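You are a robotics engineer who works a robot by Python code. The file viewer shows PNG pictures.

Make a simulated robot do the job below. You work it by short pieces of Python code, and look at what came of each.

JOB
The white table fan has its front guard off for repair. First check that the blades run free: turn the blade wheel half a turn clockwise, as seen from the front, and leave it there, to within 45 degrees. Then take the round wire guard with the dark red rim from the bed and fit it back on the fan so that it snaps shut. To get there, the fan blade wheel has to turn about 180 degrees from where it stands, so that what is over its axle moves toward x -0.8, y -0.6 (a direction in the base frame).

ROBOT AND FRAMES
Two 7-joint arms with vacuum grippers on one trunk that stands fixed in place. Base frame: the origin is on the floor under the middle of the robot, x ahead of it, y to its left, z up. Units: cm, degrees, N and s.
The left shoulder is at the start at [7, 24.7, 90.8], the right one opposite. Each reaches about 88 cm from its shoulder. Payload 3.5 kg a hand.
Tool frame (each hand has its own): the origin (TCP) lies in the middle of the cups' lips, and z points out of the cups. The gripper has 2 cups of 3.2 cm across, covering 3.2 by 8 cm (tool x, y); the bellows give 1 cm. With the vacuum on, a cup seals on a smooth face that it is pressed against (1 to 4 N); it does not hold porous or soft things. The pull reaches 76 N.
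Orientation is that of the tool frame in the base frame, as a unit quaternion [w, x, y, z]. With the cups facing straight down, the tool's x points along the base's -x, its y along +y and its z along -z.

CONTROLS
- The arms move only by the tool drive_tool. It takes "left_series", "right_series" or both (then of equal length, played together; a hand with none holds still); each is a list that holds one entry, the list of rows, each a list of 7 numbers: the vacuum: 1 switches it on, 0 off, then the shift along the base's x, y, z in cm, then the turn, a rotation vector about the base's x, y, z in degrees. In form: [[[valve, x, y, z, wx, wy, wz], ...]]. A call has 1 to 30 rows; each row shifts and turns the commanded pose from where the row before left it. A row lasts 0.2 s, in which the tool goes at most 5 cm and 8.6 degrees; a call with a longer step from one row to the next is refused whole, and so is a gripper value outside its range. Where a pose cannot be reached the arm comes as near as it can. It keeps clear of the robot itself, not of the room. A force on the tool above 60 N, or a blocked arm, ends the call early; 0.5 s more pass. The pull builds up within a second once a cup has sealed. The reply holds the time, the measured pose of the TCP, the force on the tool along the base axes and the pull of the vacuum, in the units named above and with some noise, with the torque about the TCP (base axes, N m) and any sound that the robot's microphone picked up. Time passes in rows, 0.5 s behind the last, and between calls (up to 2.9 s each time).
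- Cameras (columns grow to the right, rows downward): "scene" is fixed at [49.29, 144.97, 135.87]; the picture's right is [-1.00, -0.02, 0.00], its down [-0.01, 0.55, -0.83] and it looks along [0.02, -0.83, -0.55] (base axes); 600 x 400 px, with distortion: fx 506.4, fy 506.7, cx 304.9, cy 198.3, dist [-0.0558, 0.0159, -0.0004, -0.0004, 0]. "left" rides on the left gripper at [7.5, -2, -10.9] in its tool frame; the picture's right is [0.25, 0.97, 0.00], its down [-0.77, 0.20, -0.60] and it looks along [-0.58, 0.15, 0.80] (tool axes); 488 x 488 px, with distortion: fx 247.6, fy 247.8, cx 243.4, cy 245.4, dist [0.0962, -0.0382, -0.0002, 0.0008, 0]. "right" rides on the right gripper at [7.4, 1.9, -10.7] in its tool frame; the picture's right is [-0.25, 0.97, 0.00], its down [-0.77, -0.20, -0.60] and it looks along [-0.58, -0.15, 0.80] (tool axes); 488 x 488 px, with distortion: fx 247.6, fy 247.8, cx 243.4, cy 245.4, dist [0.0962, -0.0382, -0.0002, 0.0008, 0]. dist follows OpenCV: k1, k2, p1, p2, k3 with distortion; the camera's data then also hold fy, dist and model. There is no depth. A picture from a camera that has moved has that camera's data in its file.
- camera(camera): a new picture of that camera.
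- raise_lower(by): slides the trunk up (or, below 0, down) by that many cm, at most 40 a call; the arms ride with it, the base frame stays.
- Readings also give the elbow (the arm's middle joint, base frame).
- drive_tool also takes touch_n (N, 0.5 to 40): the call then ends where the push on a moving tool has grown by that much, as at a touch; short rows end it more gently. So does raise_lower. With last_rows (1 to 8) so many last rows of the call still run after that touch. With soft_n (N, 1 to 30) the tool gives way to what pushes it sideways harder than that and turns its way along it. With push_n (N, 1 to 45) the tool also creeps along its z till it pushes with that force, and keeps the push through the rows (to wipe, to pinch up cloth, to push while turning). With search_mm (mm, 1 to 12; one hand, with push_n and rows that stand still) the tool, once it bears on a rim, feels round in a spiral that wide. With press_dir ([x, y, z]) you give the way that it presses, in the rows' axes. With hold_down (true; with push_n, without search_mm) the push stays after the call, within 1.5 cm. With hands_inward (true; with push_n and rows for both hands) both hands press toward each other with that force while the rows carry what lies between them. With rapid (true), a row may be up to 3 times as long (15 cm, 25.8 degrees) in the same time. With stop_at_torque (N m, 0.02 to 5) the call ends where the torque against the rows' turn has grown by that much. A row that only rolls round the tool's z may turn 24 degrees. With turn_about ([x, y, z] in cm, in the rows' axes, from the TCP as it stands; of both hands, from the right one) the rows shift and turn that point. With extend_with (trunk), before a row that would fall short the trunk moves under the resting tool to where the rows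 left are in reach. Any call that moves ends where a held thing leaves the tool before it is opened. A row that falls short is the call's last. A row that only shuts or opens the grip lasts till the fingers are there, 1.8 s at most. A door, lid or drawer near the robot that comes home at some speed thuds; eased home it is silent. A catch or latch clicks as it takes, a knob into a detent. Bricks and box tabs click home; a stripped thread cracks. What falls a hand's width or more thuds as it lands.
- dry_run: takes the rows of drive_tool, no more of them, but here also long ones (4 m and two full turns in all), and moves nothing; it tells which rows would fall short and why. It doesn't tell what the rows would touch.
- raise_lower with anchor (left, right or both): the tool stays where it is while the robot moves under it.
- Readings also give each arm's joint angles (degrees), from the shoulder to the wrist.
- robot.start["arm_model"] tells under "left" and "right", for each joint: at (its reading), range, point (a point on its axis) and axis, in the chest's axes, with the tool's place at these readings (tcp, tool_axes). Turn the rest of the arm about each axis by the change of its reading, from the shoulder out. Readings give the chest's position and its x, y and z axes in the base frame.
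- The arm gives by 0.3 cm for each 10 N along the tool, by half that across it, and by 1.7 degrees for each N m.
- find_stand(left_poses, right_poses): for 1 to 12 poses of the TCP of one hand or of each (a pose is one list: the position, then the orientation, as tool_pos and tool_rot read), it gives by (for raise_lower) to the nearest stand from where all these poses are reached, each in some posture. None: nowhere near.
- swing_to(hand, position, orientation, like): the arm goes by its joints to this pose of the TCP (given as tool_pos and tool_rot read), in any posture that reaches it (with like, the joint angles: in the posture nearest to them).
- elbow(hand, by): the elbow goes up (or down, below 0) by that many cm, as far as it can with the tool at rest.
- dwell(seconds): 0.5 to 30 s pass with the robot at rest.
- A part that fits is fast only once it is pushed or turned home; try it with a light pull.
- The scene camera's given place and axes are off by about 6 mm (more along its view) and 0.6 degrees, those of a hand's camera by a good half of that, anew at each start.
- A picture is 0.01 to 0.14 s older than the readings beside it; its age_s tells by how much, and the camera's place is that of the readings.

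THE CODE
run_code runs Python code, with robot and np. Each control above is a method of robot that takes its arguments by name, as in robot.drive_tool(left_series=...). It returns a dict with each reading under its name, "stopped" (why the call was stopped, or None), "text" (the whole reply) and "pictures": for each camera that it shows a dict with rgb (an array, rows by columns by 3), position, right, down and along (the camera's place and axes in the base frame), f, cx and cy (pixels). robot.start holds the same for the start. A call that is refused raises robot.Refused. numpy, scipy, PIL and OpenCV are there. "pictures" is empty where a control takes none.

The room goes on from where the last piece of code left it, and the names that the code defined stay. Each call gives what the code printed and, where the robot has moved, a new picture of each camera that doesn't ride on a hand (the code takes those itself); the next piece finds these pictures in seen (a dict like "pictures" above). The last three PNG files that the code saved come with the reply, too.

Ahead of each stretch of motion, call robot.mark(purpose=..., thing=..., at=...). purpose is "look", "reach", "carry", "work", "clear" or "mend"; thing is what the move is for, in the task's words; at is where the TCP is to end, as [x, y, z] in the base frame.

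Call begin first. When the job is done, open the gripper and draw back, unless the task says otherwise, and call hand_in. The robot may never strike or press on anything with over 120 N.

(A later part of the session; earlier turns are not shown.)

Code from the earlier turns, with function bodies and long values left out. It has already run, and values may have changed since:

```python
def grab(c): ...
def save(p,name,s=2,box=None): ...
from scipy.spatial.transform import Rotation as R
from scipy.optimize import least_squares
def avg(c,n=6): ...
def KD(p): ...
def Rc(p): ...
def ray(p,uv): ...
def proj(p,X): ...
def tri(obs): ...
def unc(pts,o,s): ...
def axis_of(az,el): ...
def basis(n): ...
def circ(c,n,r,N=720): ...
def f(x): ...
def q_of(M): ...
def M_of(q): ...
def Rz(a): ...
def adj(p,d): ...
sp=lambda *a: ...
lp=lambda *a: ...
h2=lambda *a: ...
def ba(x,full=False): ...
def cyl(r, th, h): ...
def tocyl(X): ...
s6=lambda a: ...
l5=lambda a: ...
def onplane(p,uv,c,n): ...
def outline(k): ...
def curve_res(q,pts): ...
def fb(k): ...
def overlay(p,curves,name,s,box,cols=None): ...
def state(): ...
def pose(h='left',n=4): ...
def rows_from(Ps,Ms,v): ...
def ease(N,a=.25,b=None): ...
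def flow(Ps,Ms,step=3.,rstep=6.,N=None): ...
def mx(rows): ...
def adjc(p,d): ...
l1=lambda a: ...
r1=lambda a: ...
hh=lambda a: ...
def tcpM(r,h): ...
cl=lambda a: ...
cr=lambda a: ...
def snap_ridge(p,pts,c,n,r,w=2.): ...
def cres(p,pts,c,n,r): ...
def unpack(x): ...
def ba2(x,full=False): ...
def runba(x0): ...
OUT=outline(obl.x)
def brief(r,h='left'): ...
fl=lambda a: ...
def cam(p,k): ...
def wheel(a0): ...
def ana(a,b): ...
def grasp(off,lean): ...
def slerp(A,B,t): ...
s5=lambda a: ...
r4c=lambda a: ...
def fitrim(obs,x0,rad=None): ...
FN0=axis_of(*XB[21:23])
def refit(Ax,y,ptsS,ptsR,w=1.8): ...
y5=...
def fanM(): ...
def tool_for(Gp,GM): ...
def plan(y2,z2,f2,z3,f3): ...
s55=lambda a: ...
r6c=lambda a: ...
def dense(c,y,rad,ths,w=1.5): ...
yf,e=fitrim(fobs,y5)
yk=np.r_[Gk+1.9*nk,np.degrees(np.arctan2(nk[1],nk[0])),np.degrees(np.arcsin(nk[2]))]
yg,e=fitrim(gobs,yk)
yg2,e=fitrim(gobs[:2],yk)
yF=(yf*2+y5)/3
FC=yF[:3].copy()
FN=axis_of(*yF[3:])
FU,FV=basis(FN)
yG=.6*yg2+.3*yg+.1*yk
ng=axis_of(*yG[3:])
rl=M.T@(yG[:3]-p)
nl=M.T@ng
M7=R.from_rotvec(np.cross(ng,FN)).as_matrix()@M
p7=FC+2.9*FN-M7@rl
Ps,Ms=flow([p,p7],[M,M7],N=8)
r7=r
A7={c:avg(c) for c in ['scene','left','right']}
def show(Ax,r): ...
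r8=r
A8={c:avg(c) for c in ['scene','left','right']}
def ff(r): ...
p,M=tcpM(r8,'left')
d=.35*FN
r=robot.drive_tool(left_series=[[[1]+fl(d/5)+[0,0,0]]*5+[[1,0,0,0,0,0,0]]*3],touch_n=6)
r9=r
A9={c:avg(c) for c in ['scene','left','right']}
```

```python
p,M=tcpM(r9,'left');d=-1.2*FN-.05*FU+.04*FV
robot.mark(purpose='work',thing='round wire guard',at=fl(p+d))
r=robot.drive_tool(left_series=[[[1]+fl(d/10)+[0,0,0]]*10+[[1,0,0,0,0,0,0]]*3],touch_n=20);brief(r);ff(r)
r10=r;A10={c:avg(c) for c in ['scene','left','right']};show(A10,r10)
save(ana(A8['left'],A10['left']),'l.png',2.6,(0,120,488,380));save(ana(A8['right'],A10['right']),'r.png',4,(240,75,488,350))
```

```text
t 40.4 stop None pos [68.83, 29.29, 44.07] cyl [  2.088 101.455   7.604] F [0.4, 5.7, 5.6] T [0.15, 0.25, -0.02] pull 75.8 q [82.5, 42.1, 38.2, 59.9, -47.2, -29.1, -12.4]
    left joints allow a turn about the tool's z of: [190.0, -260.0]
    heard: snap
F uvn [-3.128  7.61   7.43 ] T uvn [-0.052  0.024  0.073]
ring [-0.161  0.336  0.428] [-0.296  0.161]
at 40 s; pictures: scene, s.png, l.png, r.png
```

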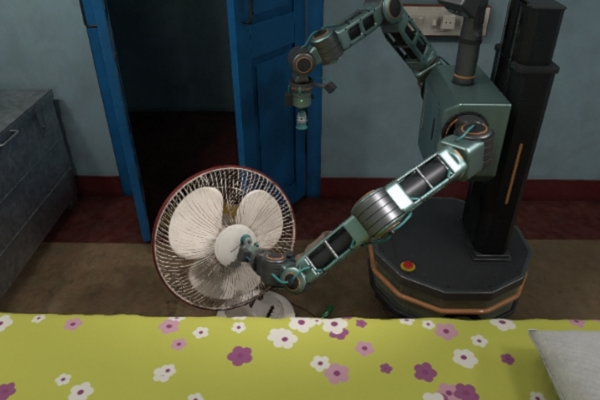

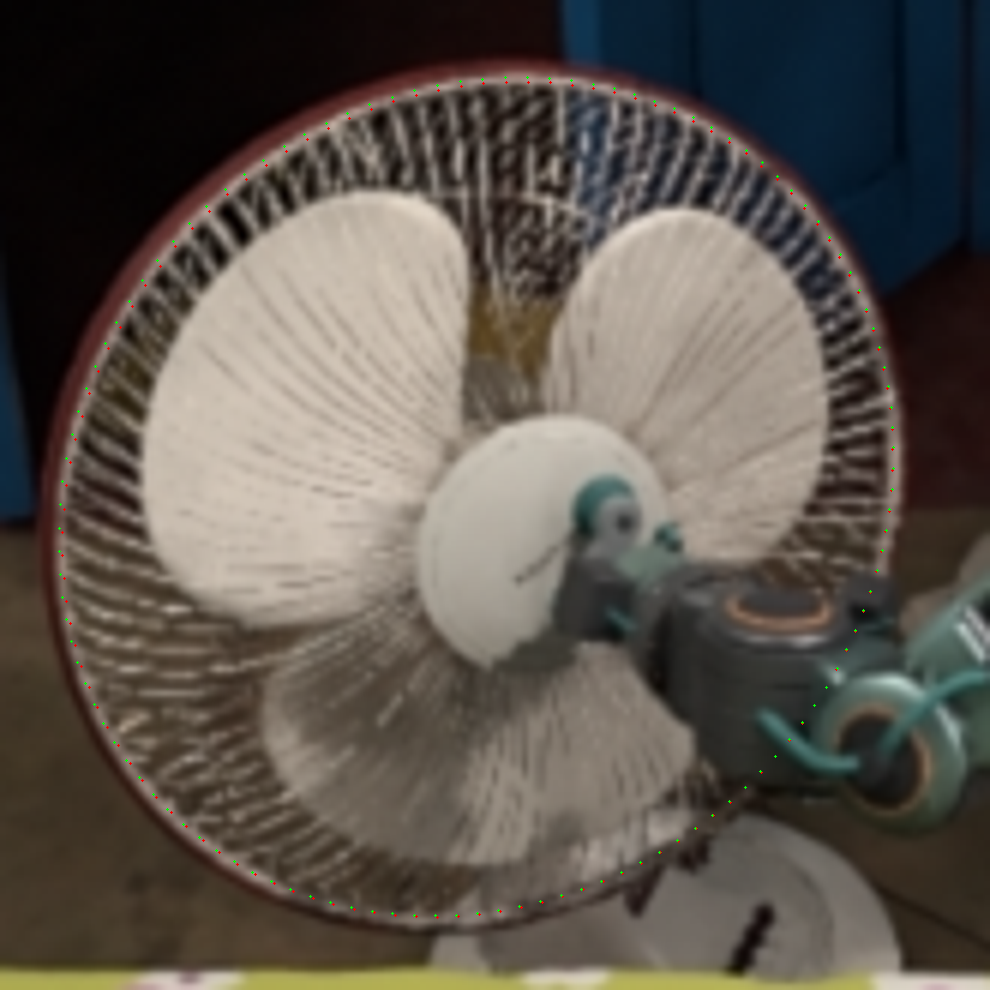

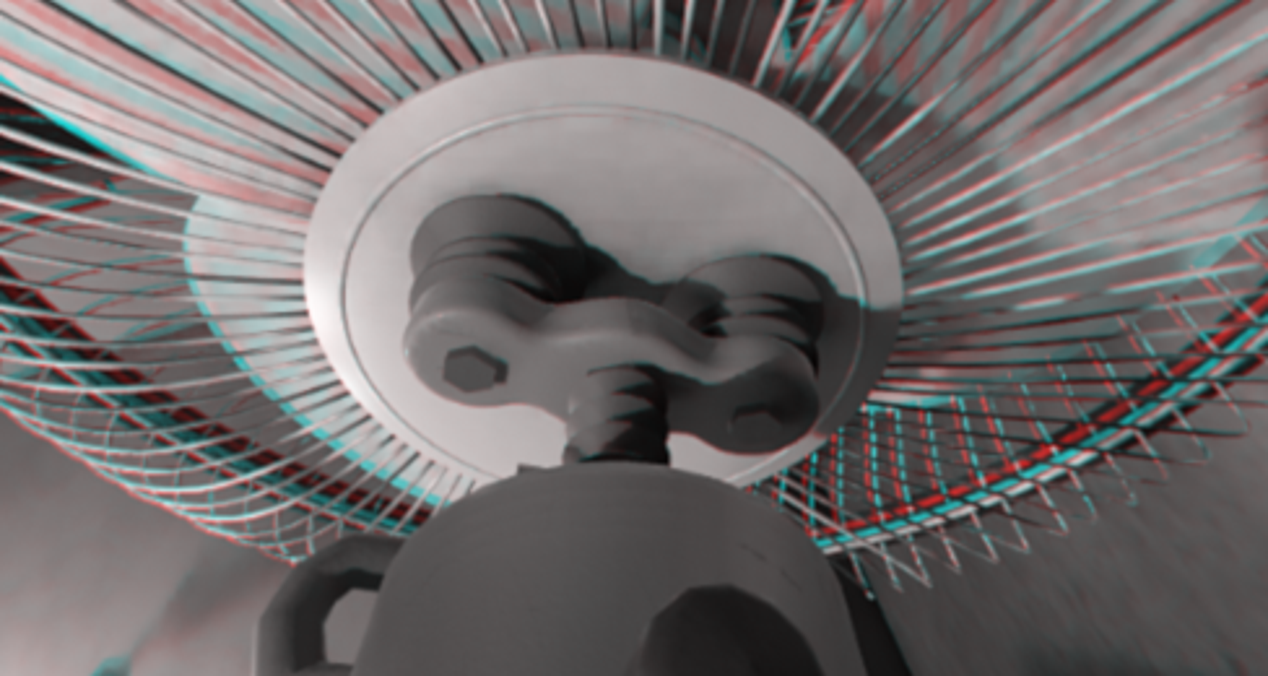

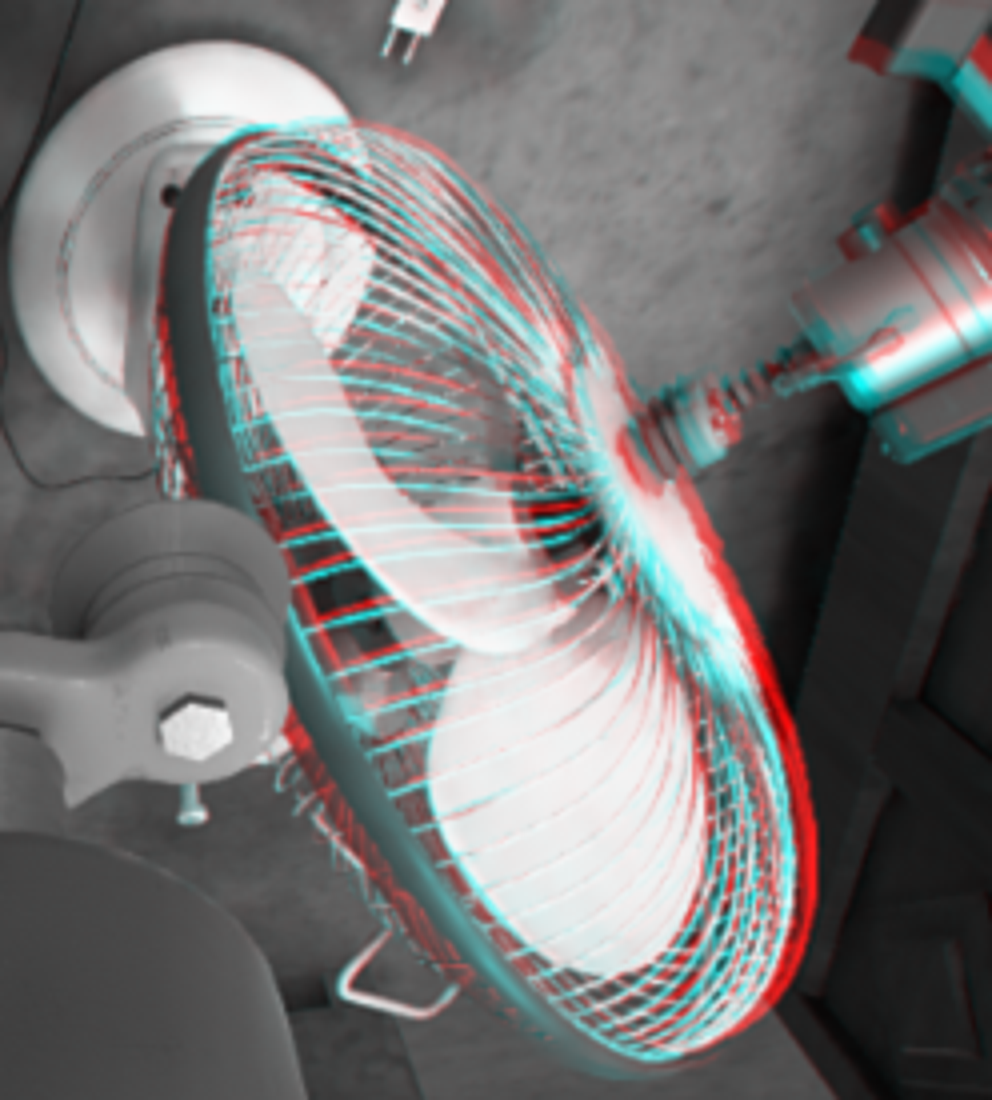

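```python
p,M=tcpM(r10,'left');d=.55*FN-.06*FU+.16*FV
robot.mark(purpose='work',thing='round wire guard',at=fl(p))
r=robot.drive_tool(left_series=[[[1]+fl(d/5)+[0,0,0]]*5+[[1,0,0,0,0,0,0]]*3]);brief(r);ff(r)
r11=r;A11={c:avg(c) for c in ['scene','left','right']};show(A11,r11)
save(ana(A10['left'],A11['left']),'l.png',2.6,(0,120,488,380));save(ana(A10['right'],A11['right']),'r.png',4,(240,75,488,350))
```

```text
t 42.1 stop None pos [68.81, 29.36, 44.04] cyl [  2.082 102.895   7.663] F [6.3, -3.4, -1.4] T [0.2, 0.14, 0.02] pull 75.6 q [82.9, 42.3, 37.9, 60.5, -47.1, -28.8, -12.7]
    left joints allow a turn about the tool's z of: [190.0, -260.0]
F uvn [-3.843  4.209 -5.002] T uvn [-0.042  0.099 -0.029]
ring [-0.168  0.3    0.485] [-0.346  0.125]
at 42 s; pictures: scene, s.png, l.png, r.png
```

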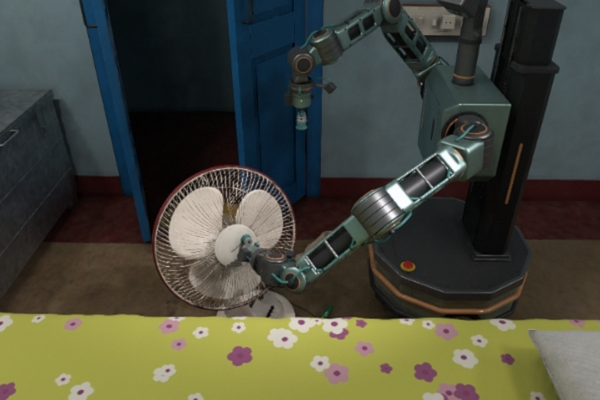

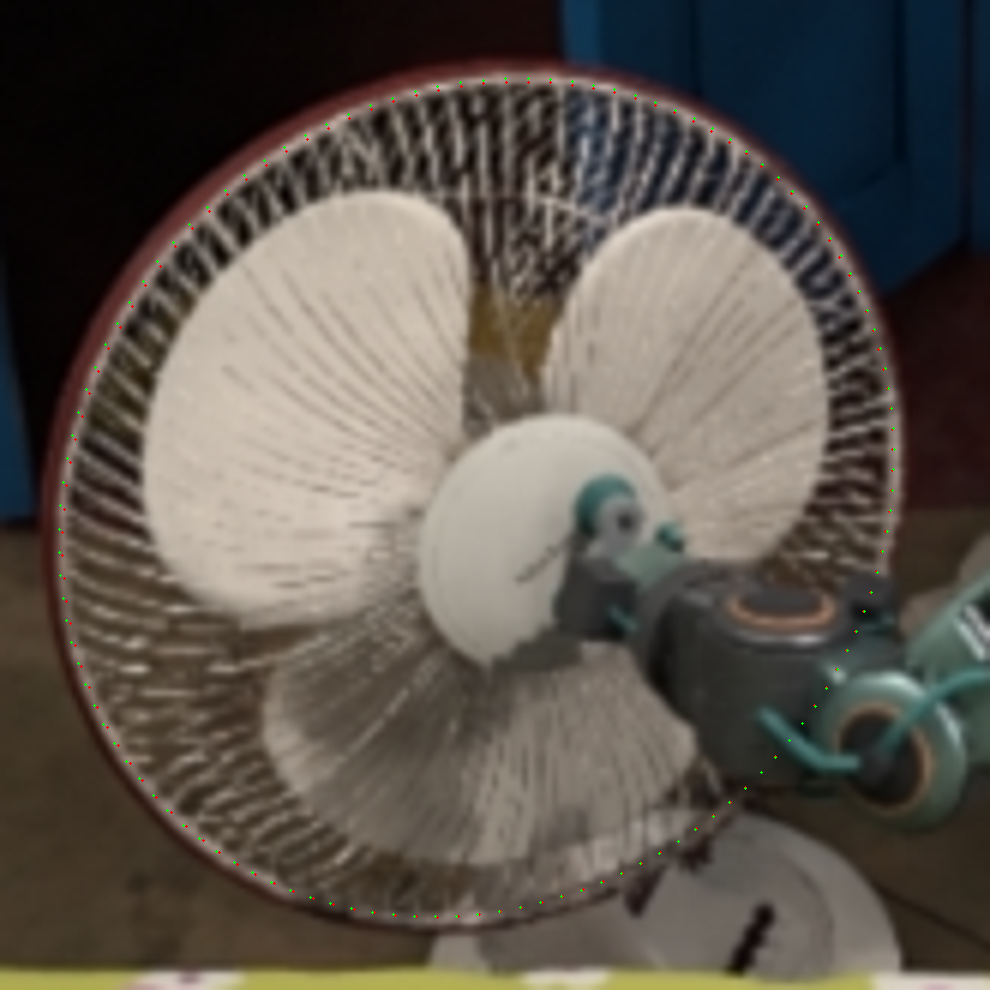

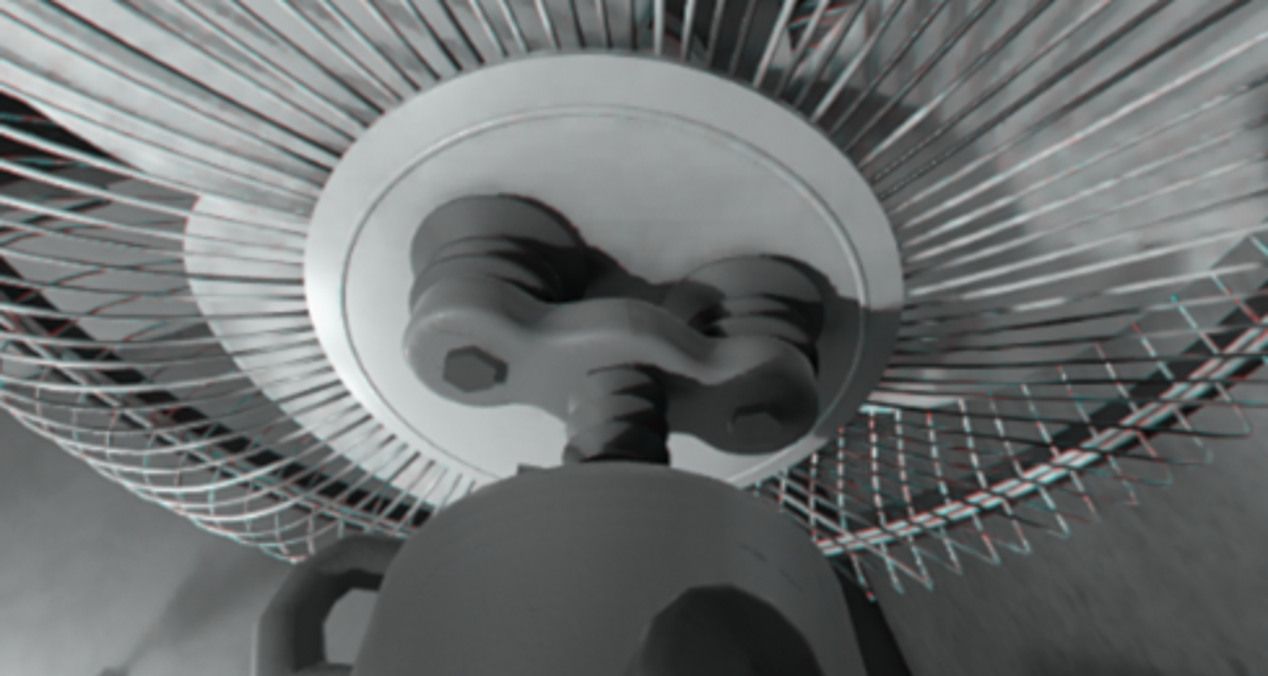

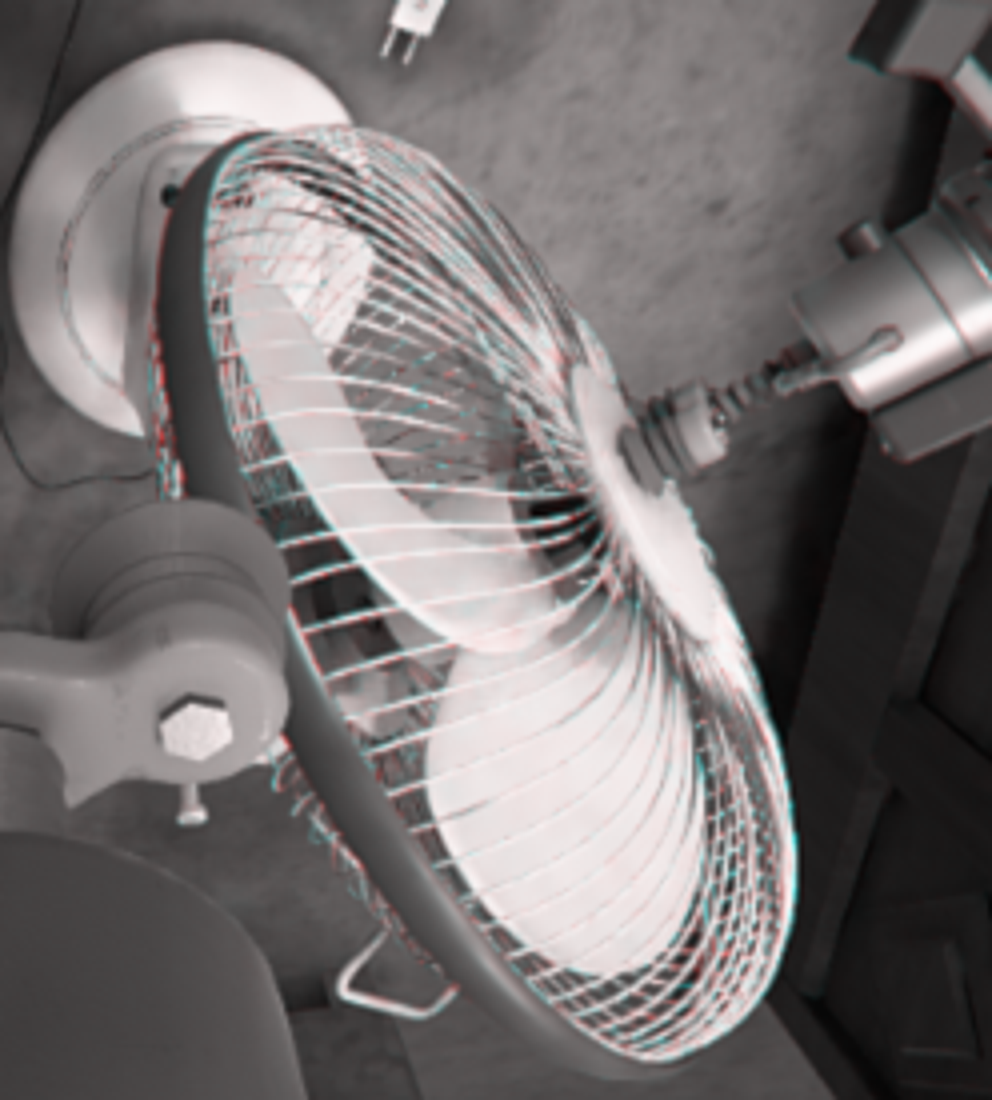

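```python
p,M=tcpM(r11,'left');end=np.array([58.5,36,57.])
robot.mark(purpose='clear',thing='round wire guard',at=fl(end))
r=robot.drive_tool(left_series=[[[0,0,0,0,0,0,0]]*2]);brief(r)
if r['left_pull']<3:
    Ps,Ms=flow([p,p+4.5*FN,end],[M]*3,N=12);rows=rows_from(Ps,Ms,0)
    r=robot.drive_tool(left_series=[rows]);brief(r)
A12={c:avg(c) for c in ['scene','left','right']}
# wheel angle relative to the head: carry the start frame along with the swivel
Rs_=R.from_rotvec(np.cross(FN0,FN)).as_matrix();v0=Rs_@basis(FN0)[1];print('frame roll',np.degrees(np.arctan2(v0@FU,v0@FV)))
cS=cam(A12['scene'],'S');pw=unc([(143,470),(170,340),(260,232),(380,192),(460,230),(470,320),(160,570),(250,622)],(145,155),6);pw2=unc([(545,380),(580,275),(680,208),(780,255),(826,400)],(145,155),6)
o=least_squares(lambda a:np.r_[curve_res(proj(cS,cyl(OUT[:,0],OUT[:,1]+120+a[0],OUT[:,2])),pw),curve_res(proj(cS,cyl(OUT[:,0],OUT[:,1]+240+a[0],OUT[:,2])),pw2)],[173.]);print(o.x,o.fun)
overlay(cS,wheel(o.x[0]),'s.png',6,(145,155,310,320));save(A12['left'],'l.png');save(ana(A11['right'],A12['right']),'r.png',4,(240,75,488,350))
```

```text
t 43.8 stop None pos [68.73, 29.43, 43.78] cyl [  2.195 109.78    7.679] F [-0.8, 0.5, -0.6] T [-0.03, 0.01, 0.03] pull 0.1 q [82.8, 42.5, 37.8, 60.9, -47.1, -28.2, -12.8]
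    left joints allow a turn about the tool's z of: [190.0, -260.0]
t 46.6 stop None pos [58.44, 35.85, 56.77] cyl [11.567 43.218 21.731] F [-0.6, 0.1, 0.9] T [0.01, -0.01, 0.05] pull 0.1 q [123.3, 62.4, 12.4, 94.9, -36.5, -30.7, -22.6]
    left joints allow a turn about the tool's z of: [170.0, -210.0]
frame roll -2.3043937635894194
[171.36] [-0.45  -1.549 -1.243 -0.284 -0.313 -0.545 -0.407  0.499 -0.316 -0.585 -0.063 -1.312  0.203]
at 47 s; pictures: scene, s.png, l.png, r.png
```

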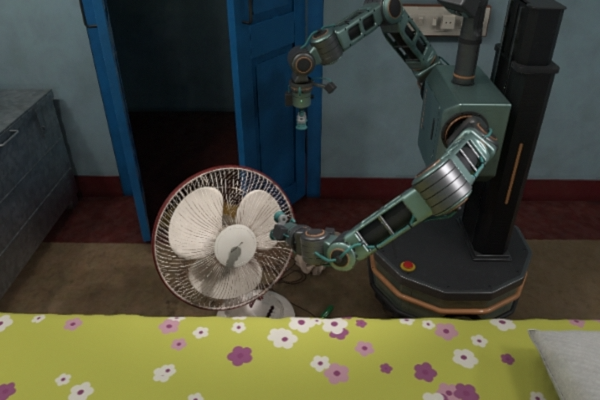

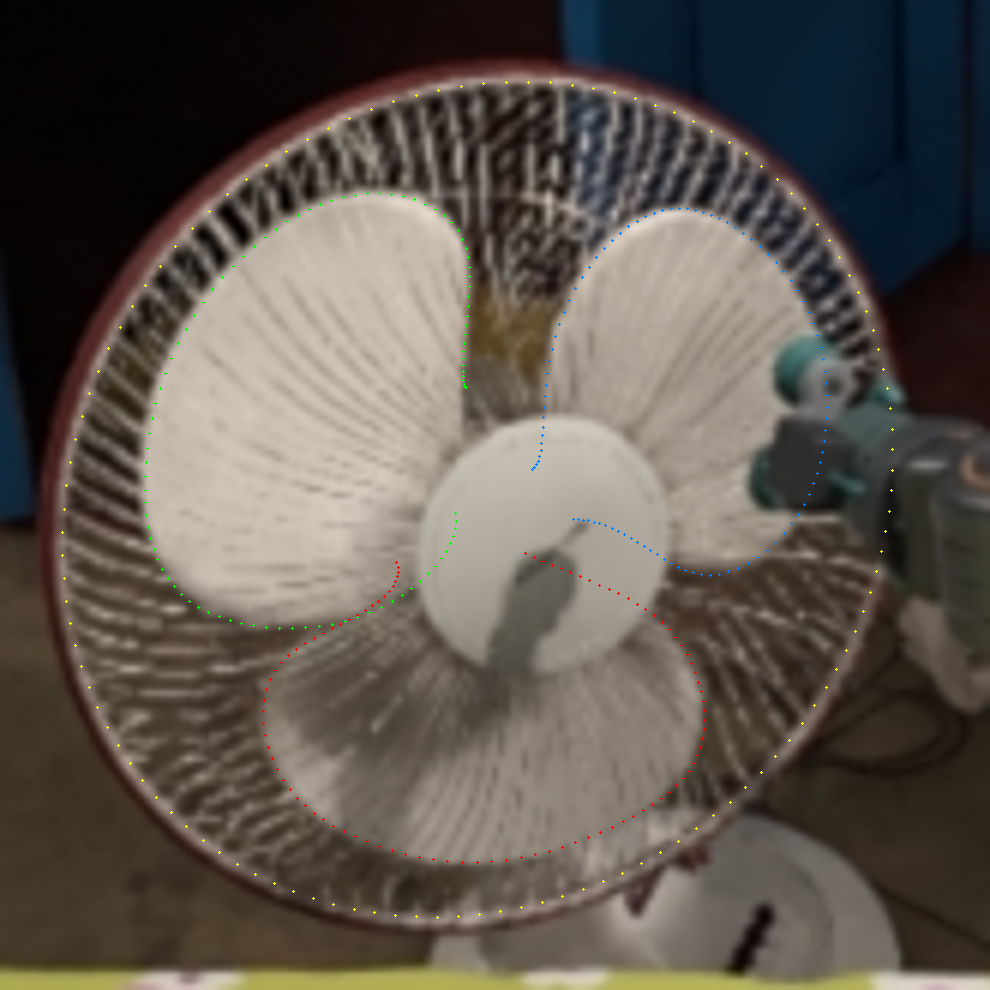

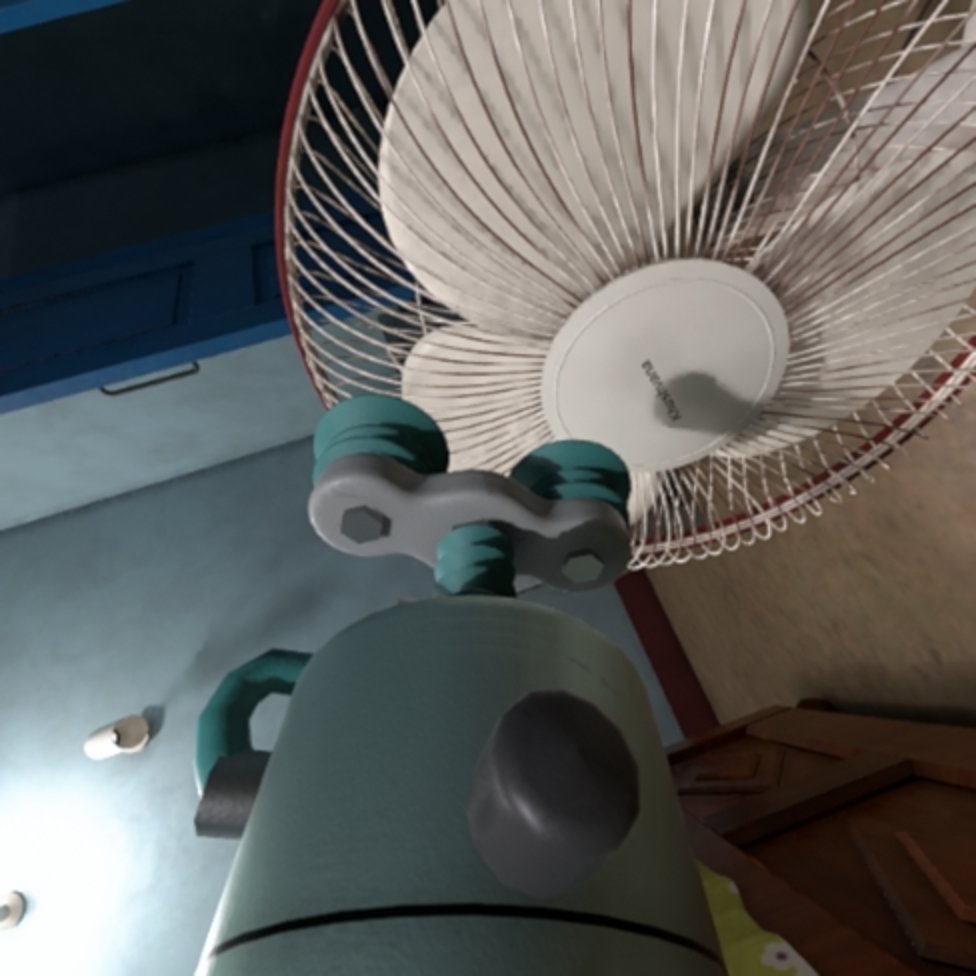

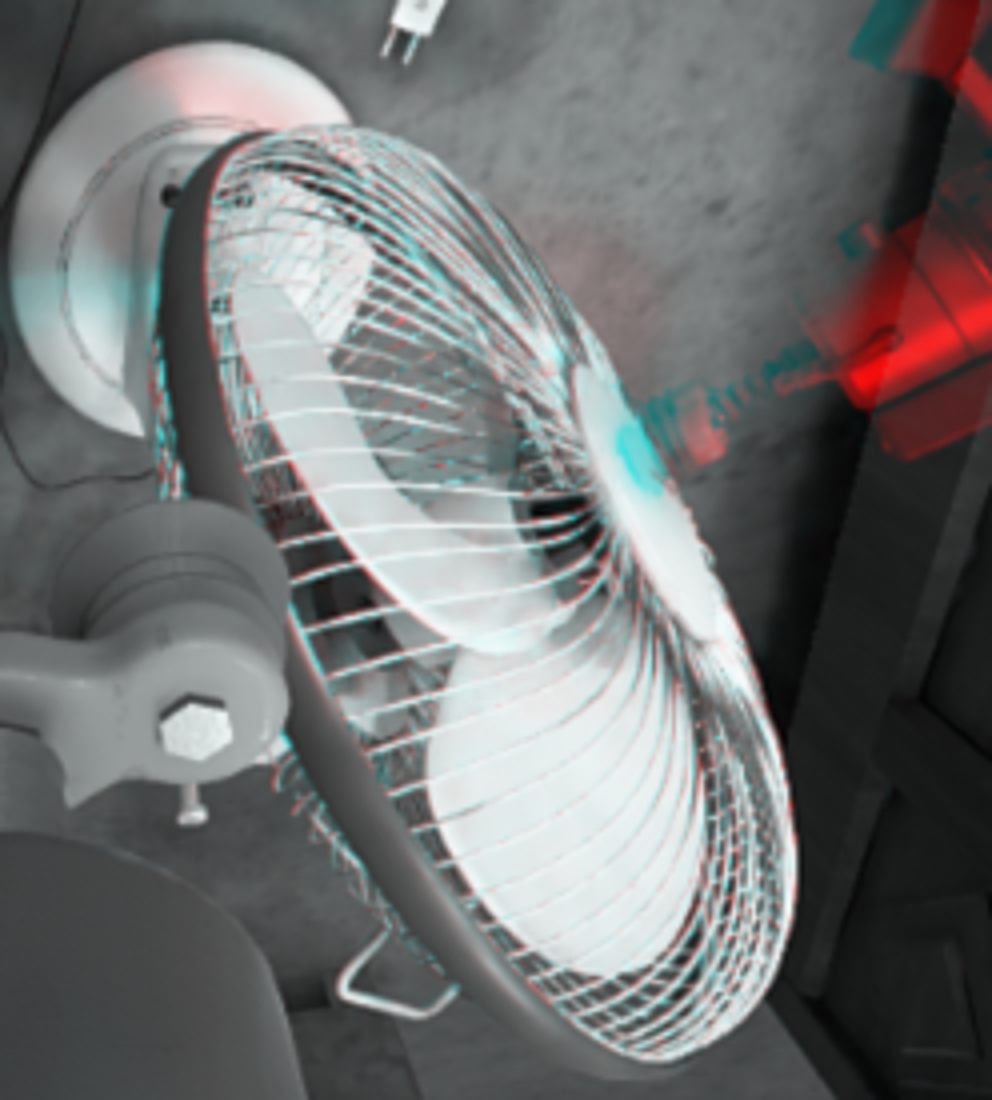

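Request:
hand_in()

```text
Handed in.
```

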